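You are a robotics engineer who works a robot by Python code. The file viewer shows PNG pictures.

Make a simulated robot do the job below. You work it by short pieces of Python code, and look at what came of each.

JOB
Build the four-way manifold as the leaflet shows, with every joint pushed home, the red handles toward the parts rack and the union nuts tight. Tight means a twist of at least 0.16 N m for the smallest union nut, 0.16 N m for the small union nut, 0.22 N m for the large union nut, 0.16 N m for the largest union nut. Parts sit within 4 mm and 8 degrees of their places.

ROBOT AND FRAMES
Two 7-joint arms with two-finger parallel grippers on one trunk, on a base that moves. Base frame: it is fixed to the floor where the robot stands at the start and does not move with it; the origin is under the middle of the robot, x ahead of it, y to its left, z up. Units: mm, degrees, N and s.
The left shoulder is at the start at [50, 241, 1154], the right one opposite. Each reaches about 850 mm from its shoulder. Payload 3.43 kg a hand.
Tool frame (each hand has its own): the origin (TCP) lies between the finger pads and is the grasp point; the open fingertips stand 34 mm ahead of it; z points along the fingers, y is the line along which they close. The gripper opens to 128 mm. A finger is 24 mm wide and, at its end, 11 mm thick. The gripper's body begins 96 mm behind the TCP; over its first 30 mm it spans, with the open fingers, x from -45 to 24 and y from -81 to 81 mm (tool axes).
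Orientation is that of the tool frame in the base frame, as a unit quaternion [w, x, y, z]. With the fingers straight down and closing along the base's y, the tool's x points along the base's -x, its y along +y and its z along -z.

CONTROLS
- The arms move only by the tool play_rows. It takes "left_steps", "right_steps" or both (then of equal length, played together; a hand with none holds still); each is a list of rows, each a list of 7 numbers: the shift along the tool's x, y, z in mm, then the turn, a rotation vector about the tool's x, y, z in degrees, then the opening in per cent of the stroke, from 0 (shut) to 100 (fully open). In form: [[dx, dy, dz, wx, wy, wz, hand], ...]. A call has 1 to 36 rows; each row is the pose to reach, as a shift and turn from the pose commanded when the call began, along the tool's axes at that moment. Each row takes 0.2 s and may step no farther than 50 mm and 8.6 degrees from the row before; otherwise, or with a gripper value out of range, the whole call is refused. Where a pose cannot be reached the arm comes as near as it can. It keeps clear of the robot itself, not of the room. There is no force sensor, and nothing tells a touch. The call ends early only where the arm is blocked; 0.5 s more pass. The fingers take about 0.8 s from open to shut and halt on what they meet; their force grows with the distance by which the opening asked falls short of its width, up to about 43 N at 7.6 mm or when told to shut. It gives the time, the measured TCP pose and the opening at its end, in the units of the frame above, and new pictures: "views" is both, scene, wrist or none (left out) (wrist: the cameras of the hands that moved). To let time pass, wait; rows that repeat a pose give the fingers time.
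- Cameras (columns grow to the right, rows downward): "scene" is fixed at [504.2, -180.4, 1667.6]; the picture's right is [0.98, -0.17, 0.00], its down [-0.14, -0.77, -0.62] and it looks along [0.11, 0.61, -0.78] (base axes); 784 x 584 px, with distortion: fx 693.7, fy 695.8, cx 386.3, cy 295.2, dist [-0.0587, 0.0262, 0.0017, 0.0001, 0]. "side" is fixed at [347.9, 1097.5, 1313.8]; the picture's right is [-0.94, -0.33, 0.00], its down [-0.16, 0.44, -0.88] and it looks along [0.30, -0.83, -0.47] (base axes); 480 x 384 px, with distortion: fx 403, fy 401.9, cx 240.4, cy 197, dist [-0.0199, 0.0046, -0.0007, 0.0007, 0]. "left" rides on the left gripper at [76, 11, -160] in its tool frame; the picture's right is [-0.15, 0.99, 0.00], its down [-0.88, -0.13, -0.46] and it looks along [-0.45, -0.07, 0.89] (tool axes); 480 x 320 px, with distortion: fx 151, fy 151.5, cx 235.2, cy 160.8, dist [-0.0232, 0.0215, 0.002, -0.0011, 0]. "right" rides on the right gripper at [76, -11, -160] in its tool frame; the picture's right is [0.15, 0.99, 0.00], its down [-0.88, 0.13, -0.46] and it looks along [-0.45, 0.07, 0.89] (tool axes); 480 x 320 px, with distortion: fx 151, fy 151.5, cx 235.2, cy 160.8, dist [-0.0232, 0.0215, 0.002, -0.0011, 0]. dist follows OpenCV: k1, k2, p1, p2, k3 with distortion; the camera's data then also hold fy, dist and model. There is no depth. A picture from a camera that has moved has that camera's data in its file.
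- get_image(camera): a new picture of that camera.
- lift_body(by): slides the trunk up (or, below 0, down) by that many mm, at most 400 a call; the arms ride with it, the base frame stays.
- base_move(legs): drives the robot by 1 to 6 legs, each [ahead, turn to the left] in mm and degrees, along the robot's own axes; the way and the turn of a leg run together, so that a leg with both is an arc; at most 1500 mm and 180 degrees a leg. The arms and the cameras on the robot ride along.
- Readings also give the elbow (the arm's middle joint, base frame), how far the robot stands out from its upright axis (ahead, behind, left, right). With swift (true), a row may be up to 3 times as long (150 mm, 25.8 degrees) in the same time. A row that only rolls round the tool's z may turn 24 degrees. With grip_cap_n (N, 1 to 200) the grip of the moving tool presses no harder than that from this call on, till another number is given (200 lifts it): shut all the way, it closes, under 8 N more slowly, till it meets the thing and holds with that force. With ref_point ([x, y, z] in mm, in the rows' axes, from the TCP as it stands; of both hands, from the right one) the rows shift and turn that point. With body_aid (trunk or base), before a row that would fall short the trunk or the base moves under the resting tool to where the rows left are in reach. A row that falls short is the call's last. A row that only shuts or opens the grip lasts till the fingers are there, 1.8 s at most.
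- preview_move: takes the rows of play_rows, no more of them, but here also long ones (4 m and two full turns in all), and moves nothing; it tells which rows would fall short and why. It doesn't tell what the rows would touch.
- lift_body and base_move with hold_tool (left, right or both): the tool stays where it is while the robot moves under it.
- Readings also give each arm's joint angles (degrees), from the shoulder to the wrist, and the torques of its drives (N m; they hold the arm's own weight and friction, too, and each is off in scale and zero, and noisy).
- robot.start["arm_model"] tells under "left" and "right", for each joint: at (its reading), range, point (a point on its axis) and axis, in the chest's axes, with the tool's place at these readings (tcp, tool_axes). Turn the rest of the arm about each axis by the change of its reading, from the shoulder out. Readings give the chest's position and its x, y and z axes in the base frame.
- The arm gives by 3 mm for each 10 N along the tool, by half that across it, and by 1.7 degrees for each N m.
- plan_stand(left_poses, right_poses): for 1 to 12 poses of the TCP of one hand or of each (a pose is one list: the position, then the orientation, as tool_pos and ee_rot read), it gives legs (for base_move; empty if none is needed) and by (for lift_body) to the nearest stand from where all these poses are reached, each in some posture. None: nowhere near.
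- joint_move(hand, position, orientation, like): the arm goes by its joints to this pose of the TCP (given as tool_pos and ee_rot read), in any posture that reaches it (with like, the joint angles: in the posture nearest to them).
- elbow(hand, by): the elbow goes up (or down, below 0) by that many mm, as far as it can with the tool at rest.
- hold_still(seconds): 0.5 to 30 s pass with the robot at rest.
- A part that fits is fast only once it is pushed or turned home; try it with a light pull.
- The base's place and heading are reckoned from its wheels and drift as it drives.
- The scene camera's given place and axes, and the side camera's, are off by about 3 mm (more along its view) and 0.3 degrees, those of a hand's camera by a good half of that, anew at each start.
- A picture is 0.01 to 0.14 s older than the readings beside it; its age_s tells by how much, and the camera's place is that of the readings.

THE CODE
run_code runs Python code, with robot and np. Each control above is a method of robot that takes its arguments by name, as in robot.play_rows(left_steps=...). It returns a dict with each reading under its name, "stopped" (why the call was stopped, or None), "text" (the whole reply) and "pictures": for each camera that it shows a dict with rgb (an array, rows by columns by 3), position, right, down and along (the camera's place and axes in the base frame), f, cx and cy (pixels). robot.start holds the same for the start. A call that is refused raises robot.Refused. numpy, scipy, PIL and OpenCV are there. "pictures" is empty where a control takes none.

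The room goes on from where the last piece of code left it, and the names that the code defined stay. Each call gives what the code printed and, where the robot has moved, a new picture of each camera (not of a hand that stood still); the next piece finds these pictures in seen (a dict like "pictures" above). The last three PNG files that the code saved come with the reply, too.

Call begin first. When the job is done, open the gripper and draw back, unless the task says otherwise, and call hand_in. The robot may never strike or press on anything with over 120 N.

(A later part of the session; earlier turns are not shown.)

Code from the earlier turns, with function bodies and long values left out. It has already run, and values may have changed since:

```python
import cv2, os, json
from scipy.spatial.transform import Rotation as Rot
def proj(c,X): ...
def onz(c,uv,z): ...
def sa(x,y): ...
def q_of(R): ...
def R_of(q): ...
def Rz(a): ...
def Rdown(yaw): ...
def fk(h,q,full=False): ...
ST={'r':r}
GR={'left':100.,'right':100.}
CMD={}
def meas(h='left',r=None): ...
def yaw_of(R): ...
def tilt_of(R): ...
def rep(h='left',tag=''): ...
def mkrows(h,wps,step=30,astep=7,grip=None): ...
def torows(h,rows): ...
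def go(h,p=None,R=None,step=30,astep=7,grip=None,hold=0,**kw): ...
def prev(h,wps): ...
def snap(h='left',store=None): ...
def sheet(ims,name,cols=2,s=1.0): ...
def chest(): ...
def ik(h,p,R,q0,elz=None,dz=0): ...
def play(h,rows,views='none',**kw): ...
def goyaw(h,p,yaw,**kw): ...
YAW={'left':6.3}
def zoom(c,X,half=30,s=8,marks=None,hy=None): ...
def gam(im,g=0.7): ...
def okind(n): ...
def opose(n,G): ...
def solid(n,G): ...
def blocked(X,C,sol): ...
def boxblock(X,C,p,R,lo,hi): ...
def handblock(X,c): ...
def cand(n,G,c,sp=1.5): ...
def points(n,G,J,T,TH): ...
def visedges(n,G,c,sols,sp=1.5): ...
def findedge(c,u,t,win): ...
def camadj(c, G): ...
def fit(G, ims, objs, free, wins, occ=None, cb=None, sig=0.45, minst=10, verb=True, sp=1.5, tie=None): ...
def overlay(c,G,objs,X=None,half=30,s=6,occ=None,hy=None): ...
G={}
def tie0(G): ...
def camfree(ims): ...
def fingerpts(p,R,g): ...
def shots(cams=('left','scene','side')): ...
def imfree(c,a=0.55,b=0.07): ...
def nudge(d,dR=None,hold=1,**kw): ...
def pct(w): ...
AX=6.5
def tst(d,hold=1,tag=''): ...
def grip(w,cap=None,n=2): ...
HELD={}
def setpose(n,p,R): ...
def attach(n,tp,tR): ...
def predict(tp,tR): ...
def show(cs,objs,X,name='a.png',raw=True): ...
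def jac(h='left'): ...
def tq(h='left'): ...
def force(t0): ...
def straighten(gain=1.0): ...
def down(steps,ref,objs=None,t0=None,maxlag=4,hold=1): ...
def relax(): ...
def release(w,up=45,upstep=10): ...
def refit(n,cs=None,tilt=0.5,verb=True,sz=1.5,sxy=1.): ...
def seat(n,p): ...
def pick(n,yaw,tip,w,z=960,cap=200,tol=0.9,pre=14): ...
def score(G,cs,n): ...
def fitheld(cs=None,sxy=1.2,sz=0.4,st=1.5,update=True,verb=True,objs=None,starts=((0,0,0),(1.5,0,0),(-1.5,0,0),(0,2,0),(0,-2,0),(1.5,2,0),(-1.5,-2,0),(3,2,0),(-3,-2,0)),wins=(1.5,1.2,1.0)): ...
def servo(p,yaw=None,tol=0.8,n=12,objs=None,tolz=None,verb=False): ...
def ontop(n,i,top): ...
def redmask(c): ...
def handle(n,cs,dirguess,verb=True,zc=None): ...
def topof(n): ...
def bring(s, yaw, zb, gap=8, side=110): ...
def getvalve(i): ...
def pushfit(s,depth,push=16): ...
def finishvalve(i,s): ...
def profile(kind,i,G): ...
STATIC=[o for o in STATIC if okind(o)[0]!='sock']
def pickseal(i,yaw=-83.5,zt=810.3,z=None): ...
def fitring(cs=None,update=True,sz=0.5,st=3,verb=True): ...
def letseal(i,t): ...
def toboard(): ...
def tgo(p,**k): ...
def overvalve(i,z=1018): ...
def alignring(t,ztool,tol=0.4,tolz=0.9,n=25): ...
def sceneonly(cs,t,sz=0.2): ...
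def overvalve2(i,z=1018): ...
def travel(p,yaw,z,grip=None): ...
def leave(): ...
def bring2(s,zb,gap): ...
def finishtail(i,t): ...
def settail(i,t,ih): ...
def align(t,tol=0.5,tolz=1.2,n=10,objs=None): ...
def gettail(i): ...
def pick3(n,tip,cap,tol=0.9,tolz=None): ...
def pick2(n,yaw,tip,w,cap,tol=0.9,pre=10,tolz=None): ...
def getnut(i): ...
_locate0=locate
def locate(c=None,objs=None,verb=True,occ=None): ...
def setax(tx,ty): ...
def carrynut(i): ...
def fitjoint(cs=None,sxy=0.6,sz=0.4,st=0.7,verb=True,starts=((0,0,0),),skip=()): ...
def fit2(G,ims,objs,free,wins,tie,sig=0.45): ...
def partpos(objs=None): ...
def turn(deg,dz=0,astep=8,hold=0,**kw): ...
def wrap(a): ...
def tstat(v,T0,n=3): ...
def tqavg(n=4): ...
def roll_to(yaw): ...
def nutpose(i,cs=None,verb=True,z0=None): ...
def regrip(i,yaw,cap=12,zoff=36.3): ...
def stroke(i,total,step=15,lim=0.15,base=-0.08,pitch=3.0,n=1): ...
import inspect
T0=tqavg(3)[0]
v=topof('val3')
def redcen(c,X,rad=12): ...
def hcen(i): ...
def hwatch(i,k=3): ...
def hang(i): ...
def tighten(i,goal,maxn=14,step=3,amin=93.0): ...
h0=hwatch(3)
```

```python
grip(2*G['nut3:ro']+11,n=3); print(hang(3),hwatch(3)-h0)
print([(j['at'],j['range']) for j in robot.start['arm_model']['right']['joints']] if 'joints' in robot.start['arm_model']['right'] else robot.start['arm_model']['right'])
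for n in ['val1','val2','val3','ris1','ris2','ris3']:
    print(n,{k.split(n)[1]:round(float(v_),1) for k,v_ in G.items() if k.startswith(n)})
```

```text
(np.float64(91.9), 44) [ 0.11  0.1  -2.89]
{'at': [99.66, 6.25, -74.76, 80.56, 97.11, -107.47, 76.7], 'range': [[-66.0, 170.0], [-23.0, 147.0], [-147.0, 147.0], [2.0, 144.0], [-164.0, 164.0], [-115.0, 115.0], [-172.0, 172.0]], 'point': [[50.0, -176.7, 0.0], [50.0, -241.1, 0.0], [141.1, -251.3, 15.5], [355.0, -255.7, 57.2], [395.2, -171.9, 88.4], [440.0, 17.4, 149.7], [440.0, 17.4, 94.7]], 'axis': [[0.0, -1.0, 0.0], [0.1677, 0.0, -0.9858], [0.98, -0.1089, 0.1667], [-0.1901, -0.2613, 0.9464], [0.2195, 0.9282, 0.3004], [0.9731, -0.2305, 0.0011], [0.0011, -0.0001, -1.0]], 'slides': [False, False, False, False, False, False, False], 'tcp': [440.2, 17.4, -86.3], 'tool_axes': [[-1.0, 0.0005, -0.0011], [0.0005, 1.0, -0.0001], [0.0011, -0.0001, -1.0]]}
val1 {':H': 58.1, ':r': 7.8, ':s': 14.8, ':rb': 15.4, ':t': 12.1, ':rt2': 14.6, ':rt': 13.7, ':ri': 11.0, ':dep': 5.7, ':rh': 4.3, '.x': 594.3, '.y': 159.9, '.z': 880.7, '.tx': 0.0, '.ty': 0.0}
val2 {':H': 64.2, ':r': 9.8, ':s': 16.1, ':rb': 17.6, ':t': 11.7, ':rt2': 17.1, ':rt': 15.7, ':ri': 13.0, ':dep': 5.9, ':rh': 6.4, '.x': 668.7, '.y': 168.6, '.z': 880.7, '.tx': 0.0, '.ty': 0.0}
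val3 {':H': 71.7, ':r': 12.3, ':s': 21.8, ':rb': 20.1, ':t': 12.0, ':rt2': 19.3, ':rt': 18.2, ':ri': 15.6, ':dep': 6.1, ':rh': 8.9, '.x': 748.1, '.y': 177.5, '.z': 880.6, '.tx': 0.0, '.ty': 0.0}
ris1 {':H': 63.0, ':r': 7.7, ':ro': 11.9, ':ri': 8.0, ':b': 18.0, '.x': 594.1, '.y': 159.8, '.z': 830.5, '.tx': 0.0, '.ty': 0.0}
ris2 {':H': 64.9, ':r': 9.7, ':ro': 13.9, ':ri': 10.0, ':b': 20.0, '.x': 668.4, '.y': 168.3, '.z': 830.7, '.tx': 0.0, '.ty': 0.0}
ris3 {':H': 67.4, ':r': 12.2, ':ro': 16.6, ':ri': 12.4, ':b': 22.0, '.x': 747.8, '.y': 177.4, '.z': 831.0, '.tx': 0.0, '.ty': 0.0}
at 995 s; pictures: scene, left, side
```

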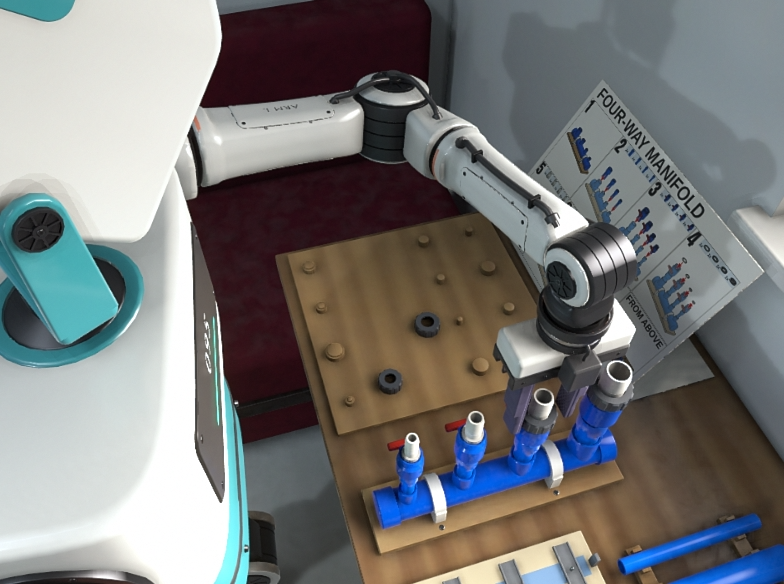

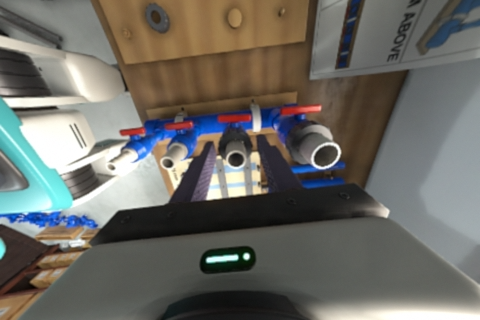

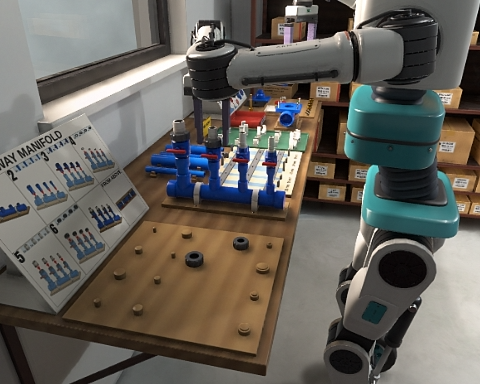

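```python
from PIL import Image
c=snap('right'); Image.fromarray(cv2.resize(c['rgb'],None,fx=3,fy=3,interpolation=cv2.INTER_CUBIC)).save('a.png')
s=snap('side'); Image.fromarray(cv2.resize(s['rgb'][40:230,130:340],None,fx=6,fy=6,interpolation=cv2.INTER_CUBIC)).save('b.png')
rep('right'); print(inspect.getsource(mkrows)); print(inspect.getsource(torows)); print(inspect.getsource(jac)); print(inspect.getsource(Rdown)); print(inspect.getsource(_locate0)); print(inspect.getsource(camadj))
```

```text
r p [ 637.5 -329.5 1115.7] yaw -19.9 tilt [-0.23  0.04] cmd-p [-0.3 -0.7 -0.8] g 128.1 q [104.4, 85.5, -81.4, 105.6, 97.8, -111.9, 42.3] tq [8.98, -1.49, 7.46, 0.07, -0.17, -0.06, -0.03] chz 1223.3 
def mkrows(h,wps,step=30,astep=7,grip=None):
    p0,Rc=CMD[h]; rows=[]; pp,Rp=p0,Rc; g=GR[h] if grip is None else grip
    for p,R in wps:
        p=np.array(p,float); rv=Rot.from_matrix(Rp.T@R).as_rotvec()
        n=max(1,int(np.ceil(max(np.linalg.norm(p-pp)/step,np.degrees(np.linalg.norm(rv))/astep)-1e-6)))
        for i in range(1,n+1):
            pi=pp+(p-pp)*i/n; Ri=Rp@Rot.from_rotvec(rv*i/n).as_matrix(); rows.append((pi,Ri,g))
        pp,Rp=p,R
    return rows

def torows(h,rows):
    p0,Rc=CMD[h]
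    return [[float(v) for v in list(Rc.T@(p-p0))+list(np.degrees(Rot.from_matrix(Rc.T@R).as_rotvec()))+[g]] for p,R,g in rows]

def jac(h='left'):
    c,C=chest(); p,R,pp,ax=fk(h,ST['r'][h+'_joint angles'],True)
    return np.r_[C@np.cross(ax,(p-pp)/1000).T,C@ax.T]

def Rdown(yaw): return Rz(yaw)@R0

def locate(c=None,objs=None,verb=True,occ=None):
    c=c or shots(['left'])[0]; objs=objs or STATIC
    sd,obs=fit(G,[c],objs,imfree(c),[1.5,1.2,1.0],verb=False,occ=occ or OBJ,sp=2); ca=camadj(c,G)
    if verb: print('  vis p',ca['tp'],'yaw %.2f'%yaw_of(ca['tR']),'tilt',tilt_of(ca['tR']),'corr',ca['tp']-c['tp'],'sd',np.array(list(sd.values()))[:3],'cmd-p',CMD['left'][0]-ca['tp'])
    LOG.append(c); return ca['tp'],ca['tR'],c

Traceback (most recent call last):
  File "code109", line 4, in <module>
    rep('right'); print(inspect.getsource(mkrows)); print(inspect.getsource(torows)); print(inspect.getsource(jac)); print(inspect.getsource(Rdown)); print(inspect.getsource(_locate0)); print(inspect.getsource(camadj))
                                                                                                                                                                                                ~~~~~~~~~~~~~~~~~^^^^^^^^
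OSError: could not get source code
at 995 s; pictures: a.png, b.png
```

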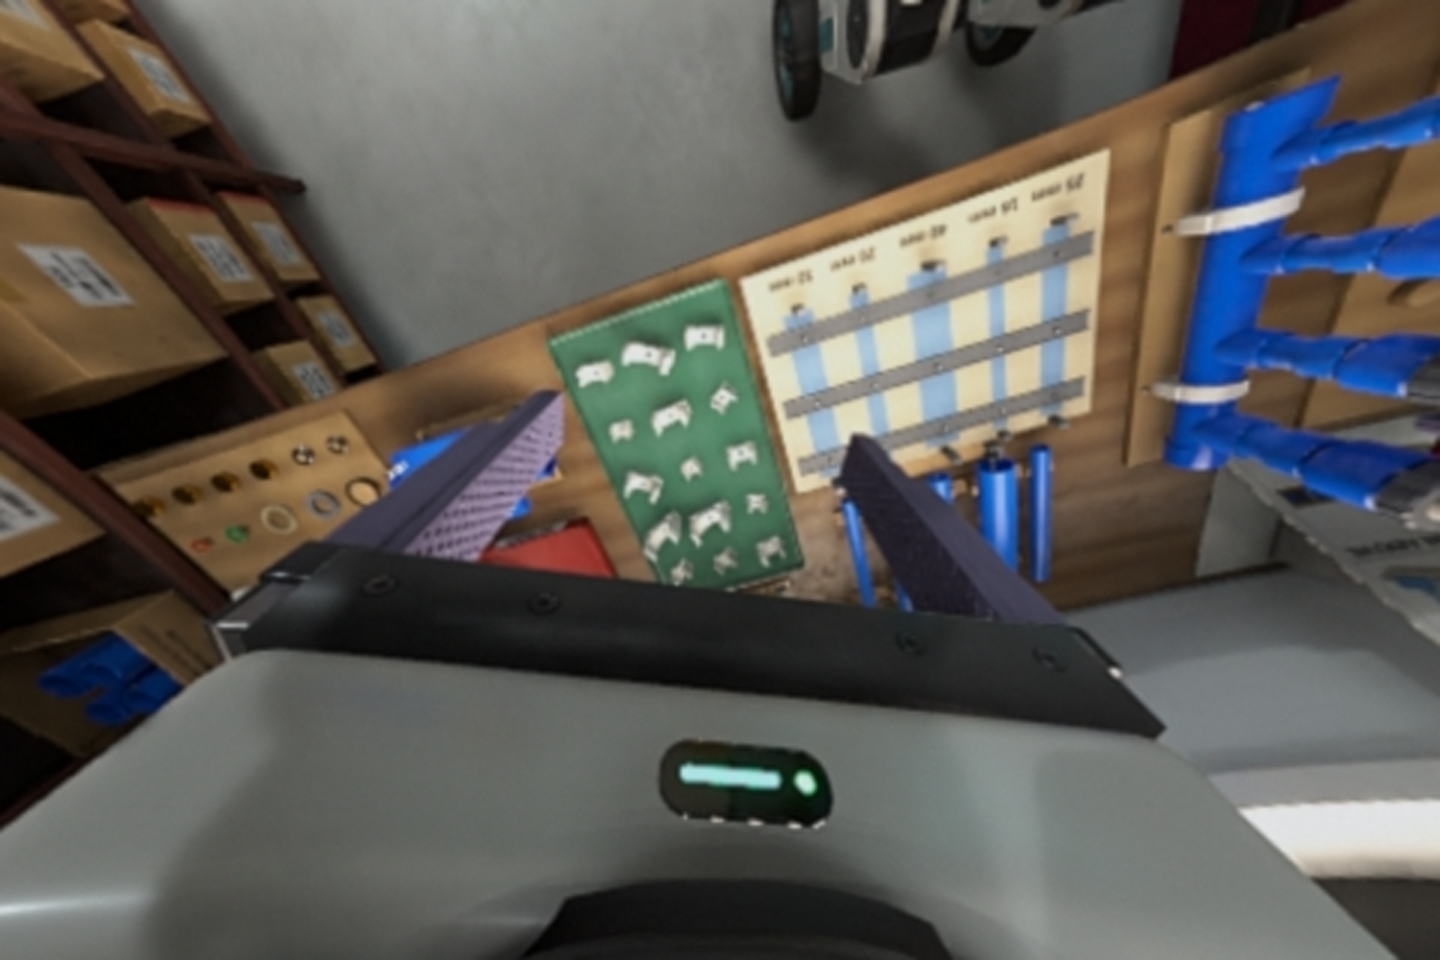

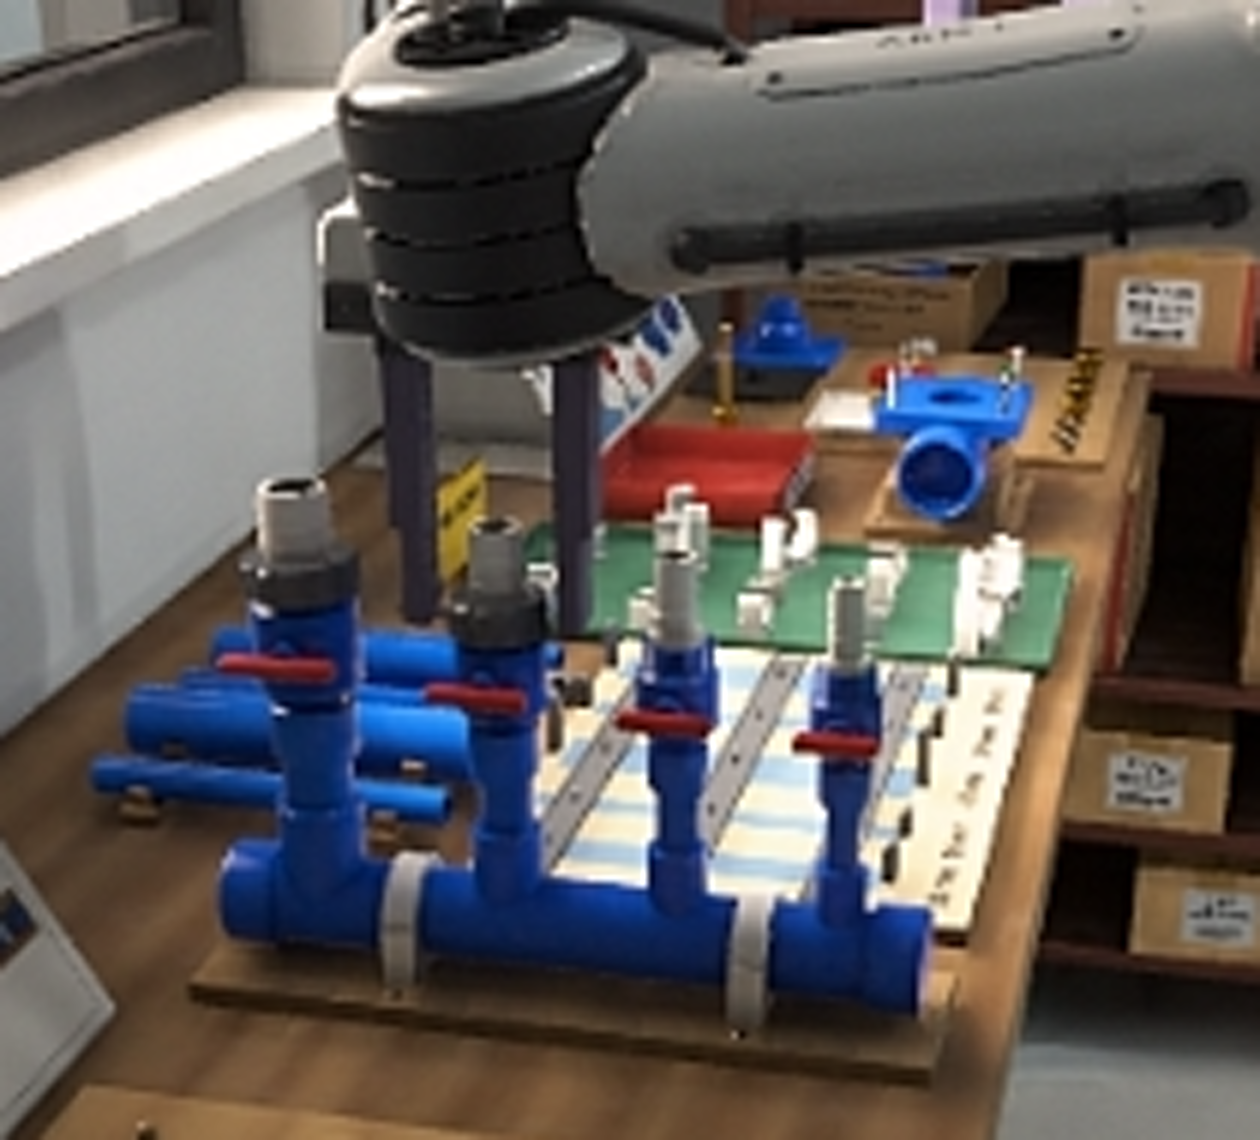

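```python
HELD.clear(); seat('nut3',np.array([G['nut3.x'],G['nut3.y'],G['nut3.z']]))
go('left',[748.1,177.5,1040],Rdown(-83.5),step=10); YAW['left']=-83.5
def Rside(a=96.5,t=10):
    a,t=np.radians([a,t]); z=np.array([np.cos(a)*np.cos(t),np.sin(a)*np.cos(t),-np.sin(t)]); x=np.array([np.cos(a)*np.sin(t),np.sin(a)*np.sin(t),np.cos(t)]); return np.c_[x,np.cross(z,x),z]
U=Rz(AX)@[0,1,0]
P3=np.array([748.1,177.5,912.])
wps=[([690,-250,1080],Rside(96.5,90)),([750,-40,1000],Rside(96.5,40)),(P3-U*110+[0,0,10],Rside(96.5,10)),(P3-U*15,Rside(96.5,10))]
rows=mkrows('right',wps,step=45,astep=8); print(len(rows))
r=robot.preview_move(right_steps=torows('right',rows)); print(r['text'])
```

```text
22
every row is in reach
at 997 s; pictures: scene, left, side
```

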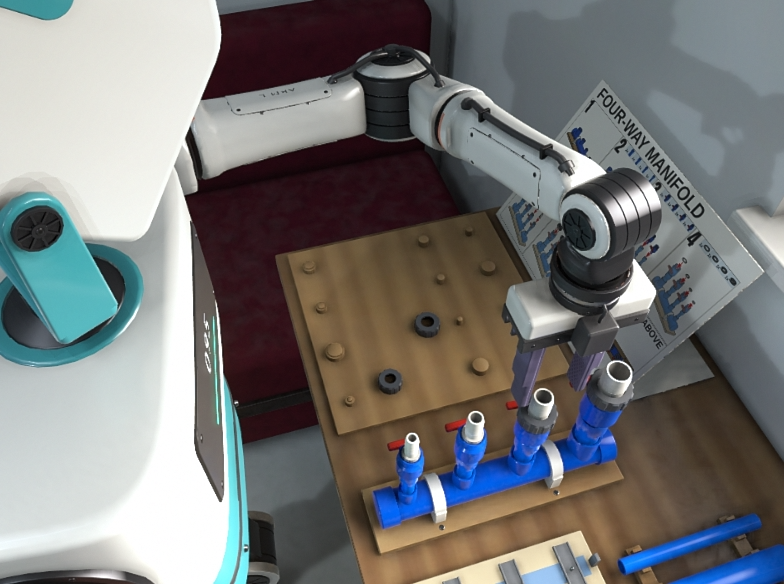

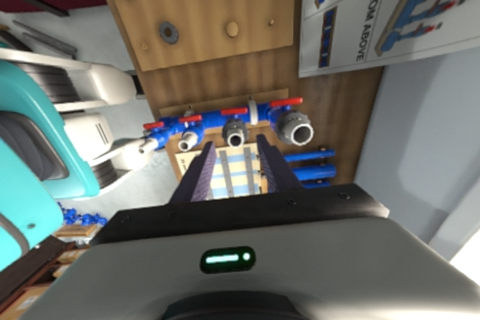

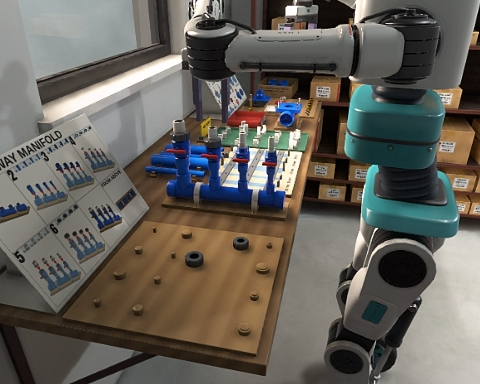

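```python
CMD['right']=(CMD['right'][0],CMD['right'][1])
rows=mkrows('right',wps[:2],step=22,astep=5,grip=pct(60)); play('right',rows+[rows[-1]]); rep('right'); rep('left'); print(ST['r']['right_elbow'])
```

```text
r p [753.1 -40.1 999.4] yaw -83.4 tilt [-4.75 43.77] cmd-p [-3.1  0.1  0.6] g 60.0 q [75.8, 57.9, -83.1, 89.2, 131.2, -67.2, 102.8] tq [15.61, 1.9, 8.5, 1.42, 0.88, 0.39, 0.0] chz 1222.6 
 l p [ 748.7  176.4 1040.1] yaw -83.3 tilt [-0.1   0.24] cmd-p [-0.6  1.1 -0.1] g 56.1 q [88.1, 16.2, -77.7, 86.3, 87.5, -101.8, -14.3] tq [15.19, -0.17, 4.85, 0.04, -0.04, 0.0, -0.09] chz 1222.6 
[509.1, -362.9, 1181.3]
at 1002 s; pictures: scene, right, side
```

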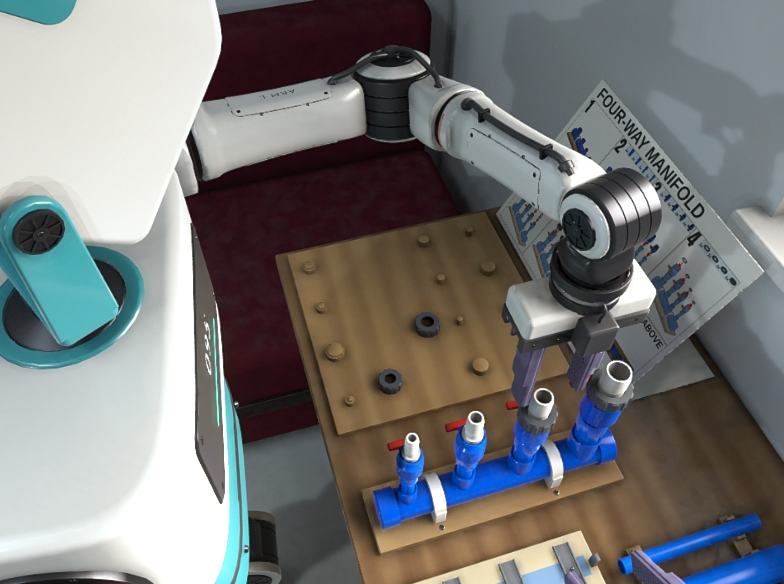

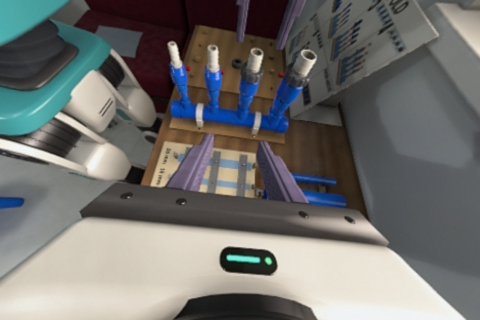

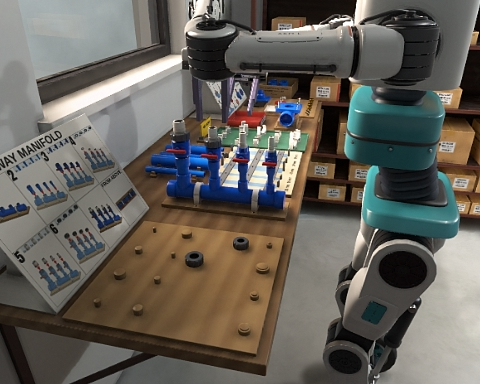

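```python
go('right',P3-U*110+[0,0,10],Rside(96.5,10),step=12,astep=3,hold=1); rep('right'); rep('left'); print(ST['r']['right_elbow'])
def rview(X,name='a.png',objs=None,half=70):
    cs=shots(['right','scene','side']); p,R=meas('right'); g=ST['r']['right_grip_width']
    tips=np.array([p+R@[x,s*(g/2+y),34.5] for s in(-1,1) for x in(-12,0,12) for y in (0,)])
    ims=[]
    for c in cs:
        ca=camadj(c,G) if c['cam']!='right' else c; h={'right':half,'scene':70,'side':40}[c['cam']]
        ax=np.array([[G[f'val{i}.x'],G[f'val{i}.y'],z] for i in (1,2,3,4) for z in np.arange(860,topof(f'tail{i}')[2],8)])
        ims.append(zoom({**ca,'rgb':gam(c['rgb'])},X,h,560//(2*h),marks=[(tips,(0,255,0)),(ax,(255,255,0))]))
    sheet(ims,name,3); return cs
cs=rview(P3-U*40)
```

```text
r p [761.7  69.1 922. ] yaw -83.8 tilt [-6.28 56.1 ] cmd-p [-1.15 -0.89  0.  ] g 60.0 q [47.1, 36.9, -65.6, 67.1, 146.2, -67.0, 76.8] tq [17.59, 1.13, 6.49, 3.94, 1.09, -0.26, 0.06] chz 1226.0 
 l p [ 748.9  176.5 1039.8] yaw -83.3 tilt [-0.17  0.15] cmd-p [-0.8  1.   0.2] g 56.1 q [87.8, 16.2, -77.9, 86.4, 87.3, -101.6, -14.3] tq [15.96, 0.08, 4.95, -0.17, -0.09, 0.0, -0.08] chz 1226.0 
[524.3, -280.7, 1056.2]
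at 1006 s; pictures: scene, right, side, a.png
```

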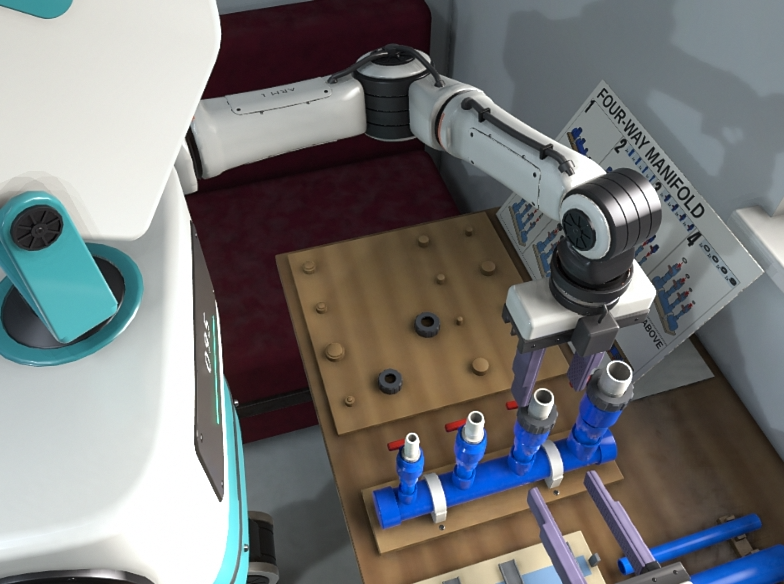

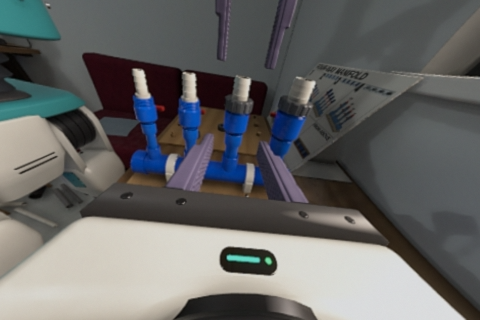

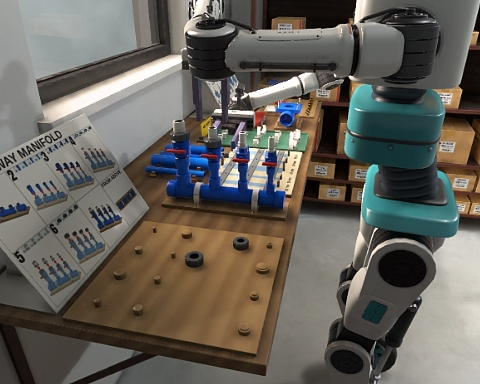

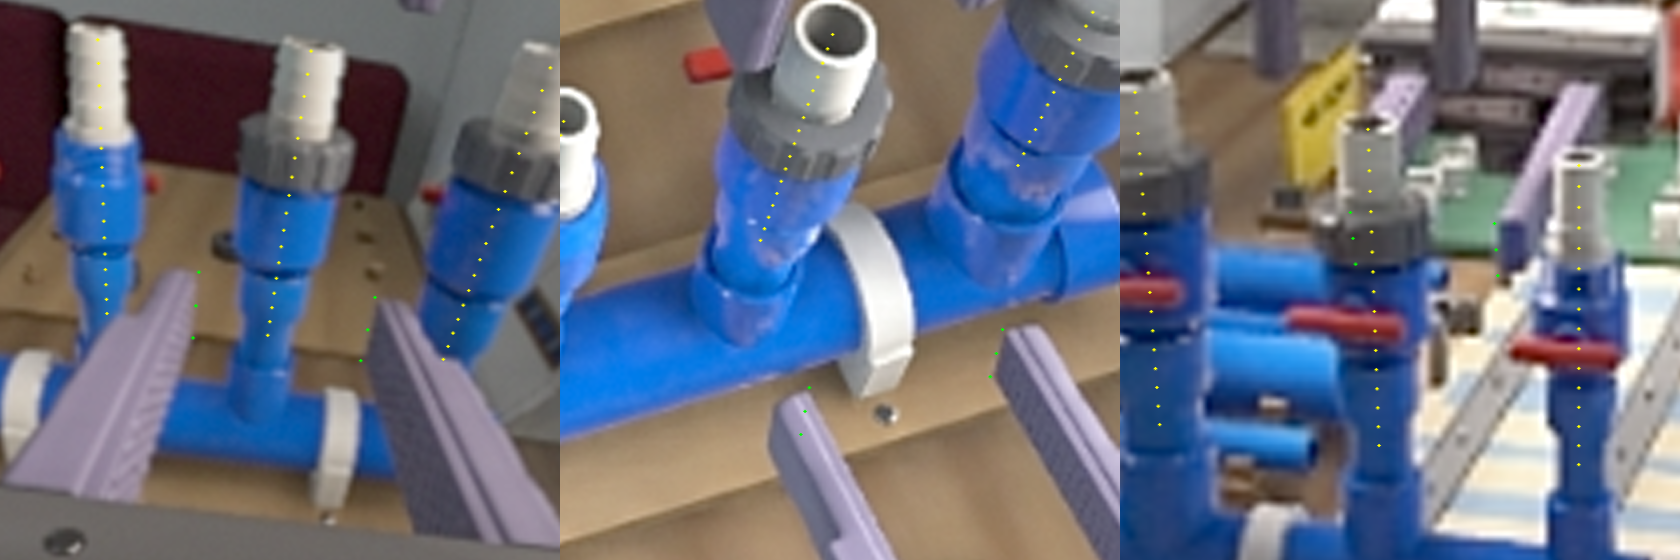

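```python
def rpose(i,zc,a=96.5,t=5,back=16,side=0.):
    R=Rside(a,t); return np.array([G[f'val{i}.x'],G[f'val{i}.y'],zc])-R[:,2]*back+R[:,1]*side,R
p,R=rpose(3,915,a=93.5,back=70); go('right',p,R,step=8,astep=2,hold=1); rep('right')
p,R=rpose(3,915,a=93.5); go('right',p,R,step=6,hold=2); rep('right'); print('lag in tool axes',R.T@(meas('right')[0]-p))
cs=rview(np.array([748.1,177.5,915]),half=40)
```

```text
r p [753.6 107.9 922.9] yaw -85.0 tilt [-3.36 56.98] cmd-p [-1.29 -0.01 -1.8 ] g 60.0 q [38.8, 32.4, -56.2, 70.7, 141.3, -62.6, 78.4] tq [17.64, 2.12, 6.45, 5.29, 0.98, -0.29, 0.05] chz 1224.1 
 r p [750.  161.7 917.9] yaw -84.9 tilt [-3.48 56.98] cmd-p [-0.97 -0.11 -1.51] g 60.0 q [39.1, 26.5, -57.8, 70.4, 138.1, -57.4, 79.9] tq [16.14, 0.94, 6.83, 5.65, 1.14, -0.33, -0.02] chz 1224.1 
lag in tool axes [ 1.5   0.98 -0.08]
at 1010 s; pictures: scene, right, side, a.png
```

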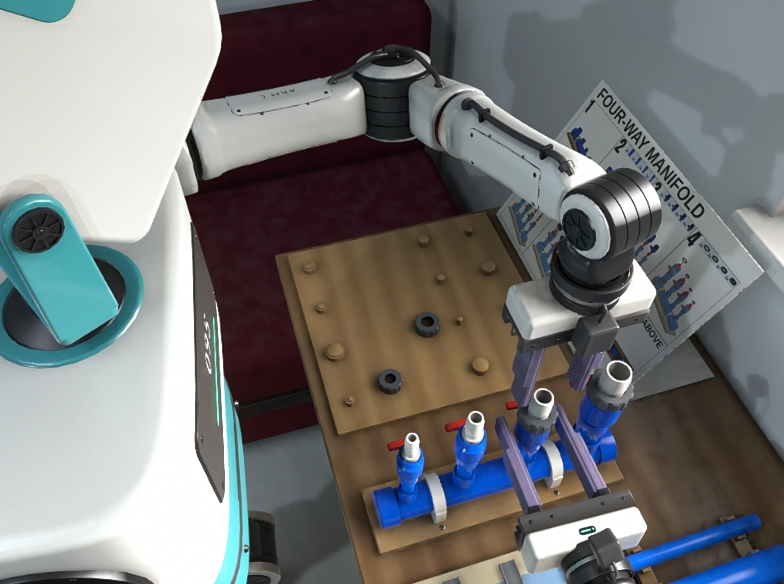

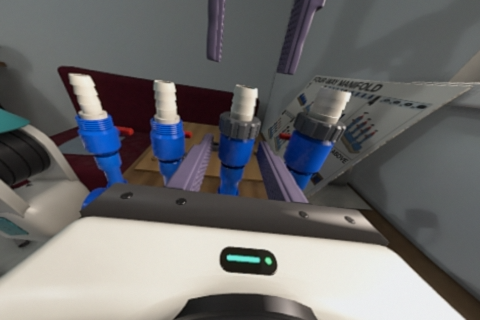

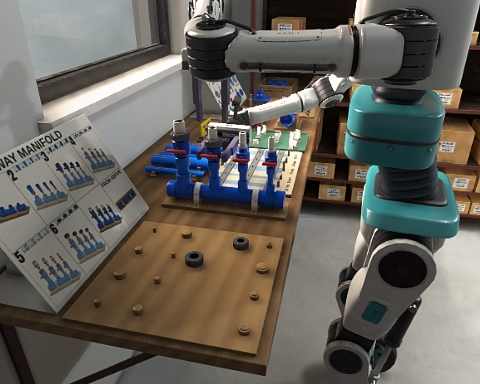

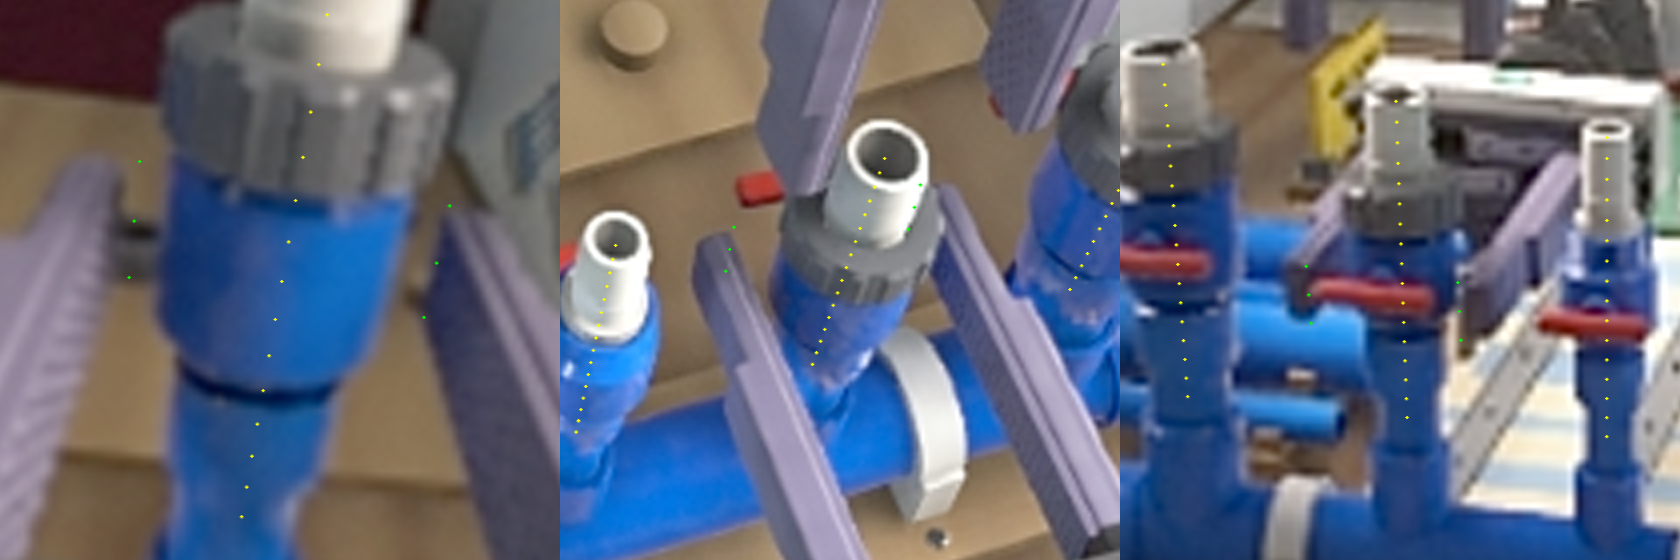

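```python
def rlag():
    p,R=meas('right'); Rc=CMD['right'][1]; return Rc.T@(p-CMD['right'][0]), np.degrees(Rot.from_matrix(R@Rc.T).as_rotvec())
print(rlag(), hang(3)); TR0=tq('right')
go('right',grip=pct(46),hold=1); print(rlag())
go('right',grip=0,hold=3,grip_cap_n=25); print(rlag()); rep('right'); print(hang(3), 'F',np.linalg.lstsq(jac('right').T,tq('right')-TR0,rcond=None)[0])
cs=rview(np.array([748.1,177.5,915]),half=40)
```

```text
(array([ 1.5 ,  0.98, -0.08]), array([ 0.13, -0.13,  0.01])) (np.float64(91.8), 43)
(array([ 1.5 ,  0.97, -0.18]), array([-0.05, -0.08, -0.05]))
(array([ 0.73, -0.31,  0.27]), array([-0.1 , -0.02,  0.11]))
 r p [748.7 161.9 917.1] yaw -86.3 tilt [-3.6  56.96] cmd-p [ 0.33 -0.31 -0.71] g 39.9 q [39.1, 26.5, -57.8, 70.4, 138.2, -57.6, 79.9] tq [18.38, 1.05, 8.06, 4.51, 1.11, 0.39, -0.17] chz 1224.1 
(np.float64(91.7), 44) F [ 9.02  1.49 -1.28  0.09  0.03  1.49]
at 1012 s; pictures: scene, right, side, a.png
```

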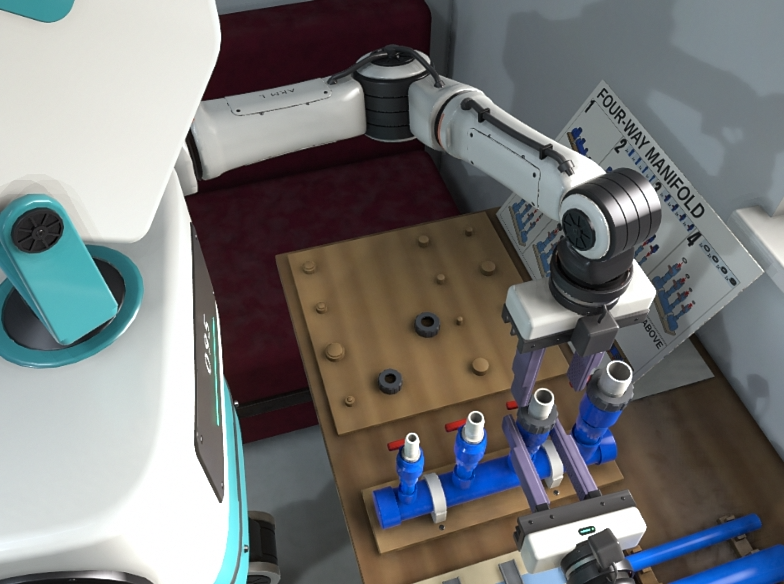

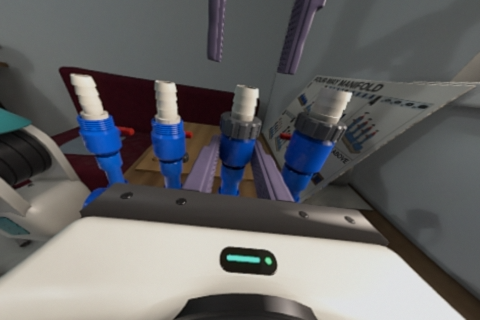

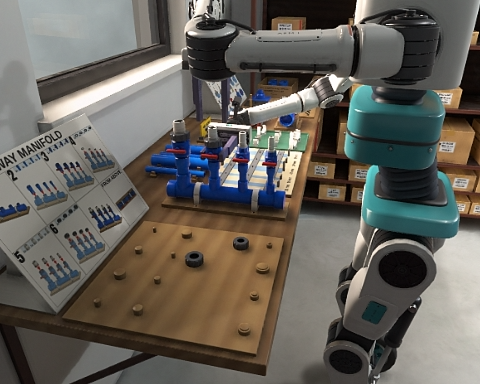

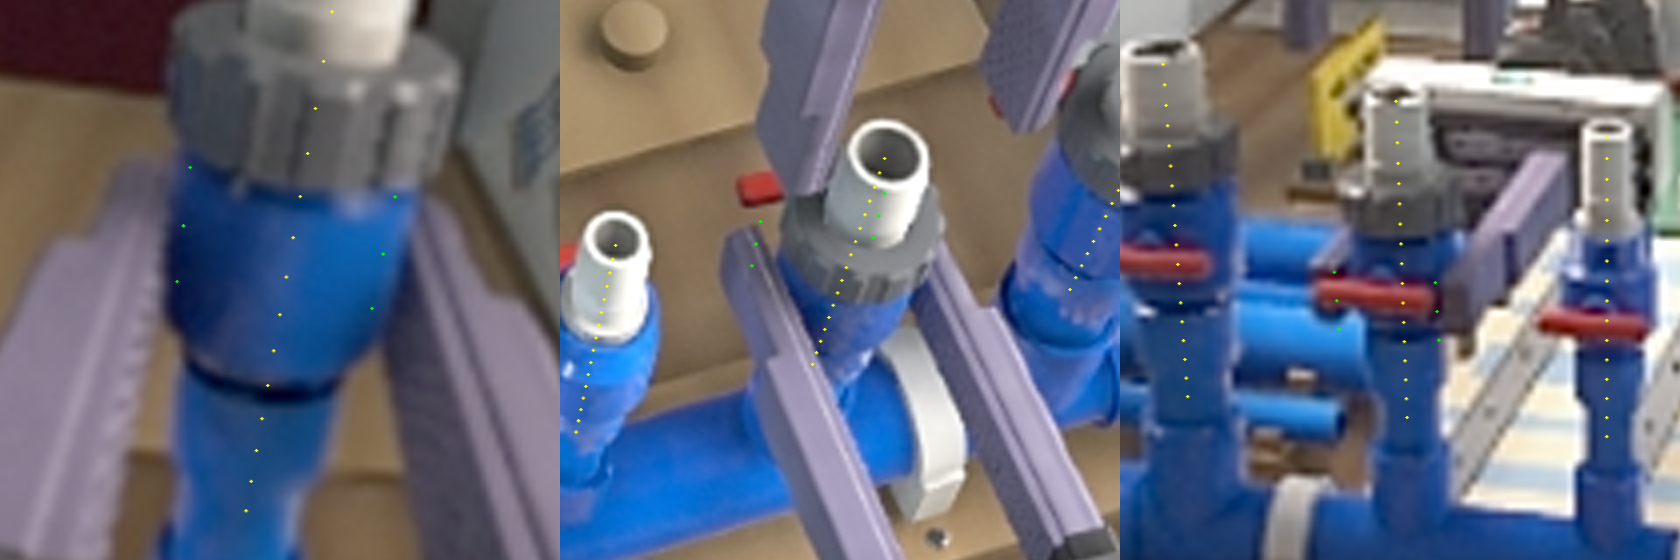

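```python
def rturn(i,deg,n=None):
    p0,Rc=CMD['right']; c=np.array([G[f'val{i}.x'],G[f'val{i}.y'],0]); c=c+[*(p0-meas('right')[0])[:2],0]*np.array([0,0,0]); n=n or int(np.ceil(abs(deg)/0.7))
    rows=[(c+Rz(deg*k/n)@(p0-c),Rz(deg*k/n)@Rc,GR['right']) for k in range(1,n+1)]; play('right',rows+[rows[-1]])
go('right',CMD['right'][0]-CMD['right'][1][:,1]*1.0,hold=1); print(rlag())
for k in range(4):
    rturn(3,2); a=hang(3); print(a,rlag(),'W',np.round(np.linalg.lstsq(jac('right').T,tq('right')-TR0,rcond=None)[0],2),ST['r']['right_grip_width'])
    if a[0]>96.3: break
cs=rview(np.array([748.1,177.5,915]),half=40)
```

```text
(array([0.73, 0.59, 0.27]), array([ 0.07, -0.07,  0.17]))
(np.float64(93.0), 44) (array([0.75, 0.66, 0.44]), array([ 0.23,  0.18, -0.29])) W [ 4.09  0.95  2.53 -1.39  0.1   0.7 ] 39.9
(np.float64(94.7), 43) (array([1.74, 0.01, 0.29]), array([ 0.17,  0.09, -0.5 ])) W [10.05  2.55 -0.63 -0.79  0.42  2.4 ] 39.9
(np.float64(97.0), 43) (array([0.17, 0.33, 0.73]), array([ 0.29, -0.04, -0.43])) W [14.61  2.47 -3.31  0.05  0.32  3.43] 39.9
at 1015 s; pictures: scene, right, side, a.png
```

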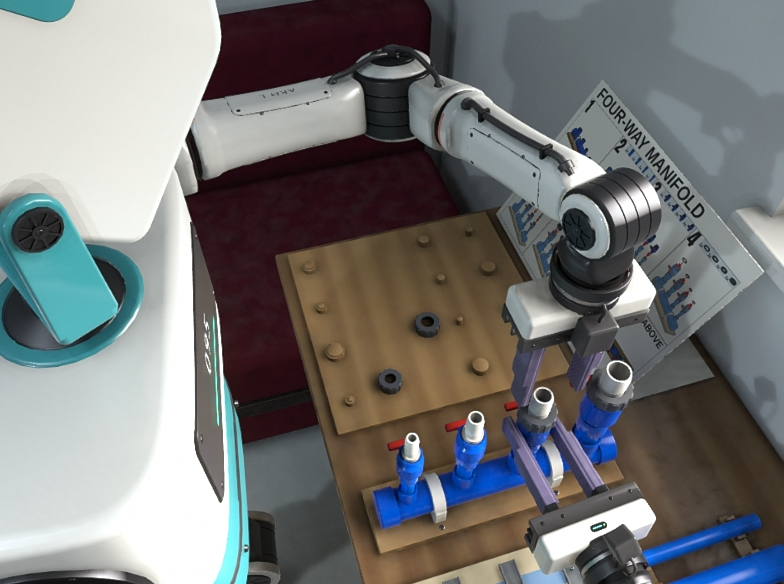

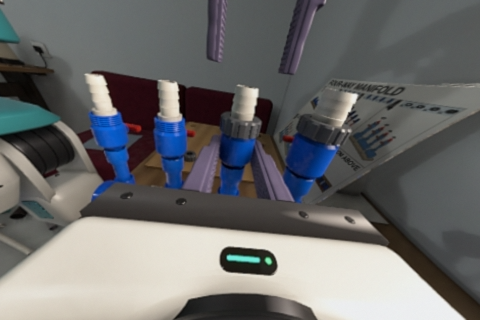

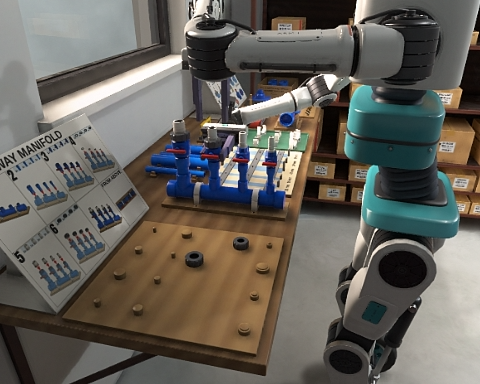

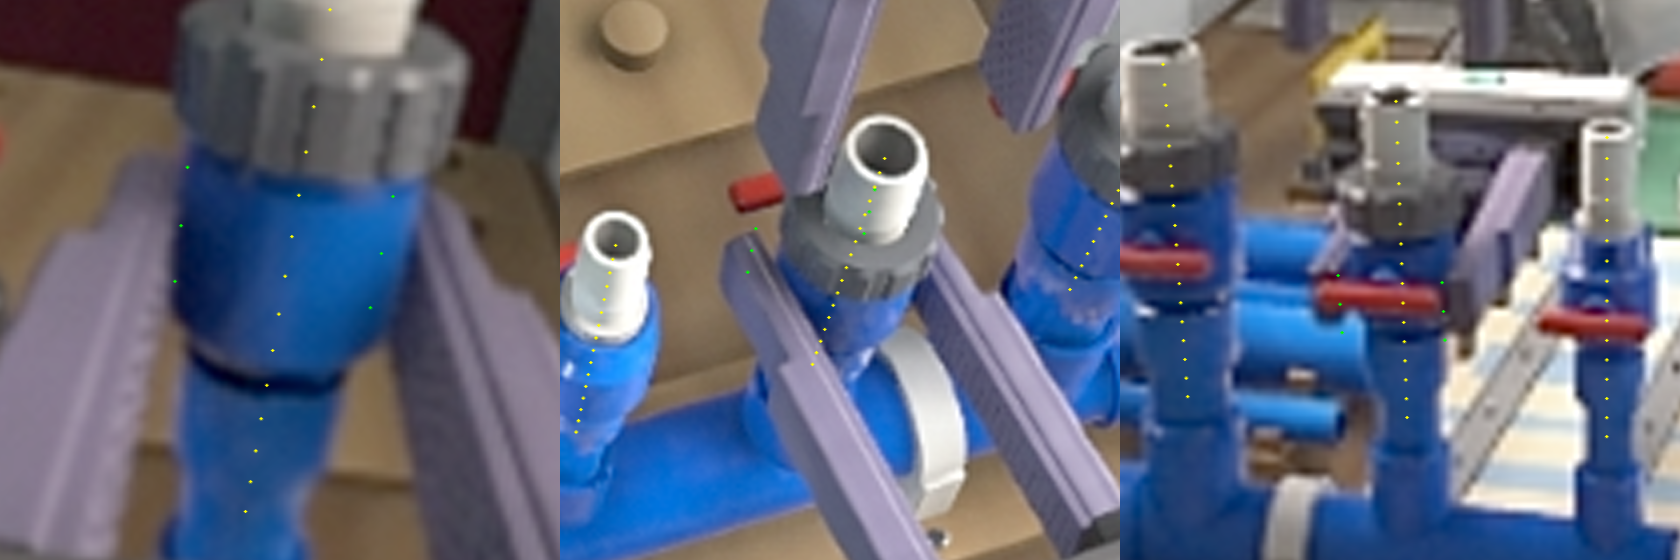

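```python
go('right',grip=pct(50),hold=2); print(rlag(),hang(3))
cs=shots(); a,R,_=locate(cs[0],objs=[o for o in STATIC if okind(o)[0]!='seal' and o[-1]!='3'],verb=False)
for x in cs[1:]: x['tp'],x['tR']=a,R
show(cs,['nut3','val3','tail3'],topof('val3')+[0,0,10])
cs=rview(np.array([748.1,177.5,915]),half=40,name='b.png')
```

```text
(array([ 1.08,  1.38, -0.34]), array([-0.05, -0.05, -0.09])) (np.float64(97.0), 43)
at 1016 s; pictures: scene, right, side, a.png, b.png
```

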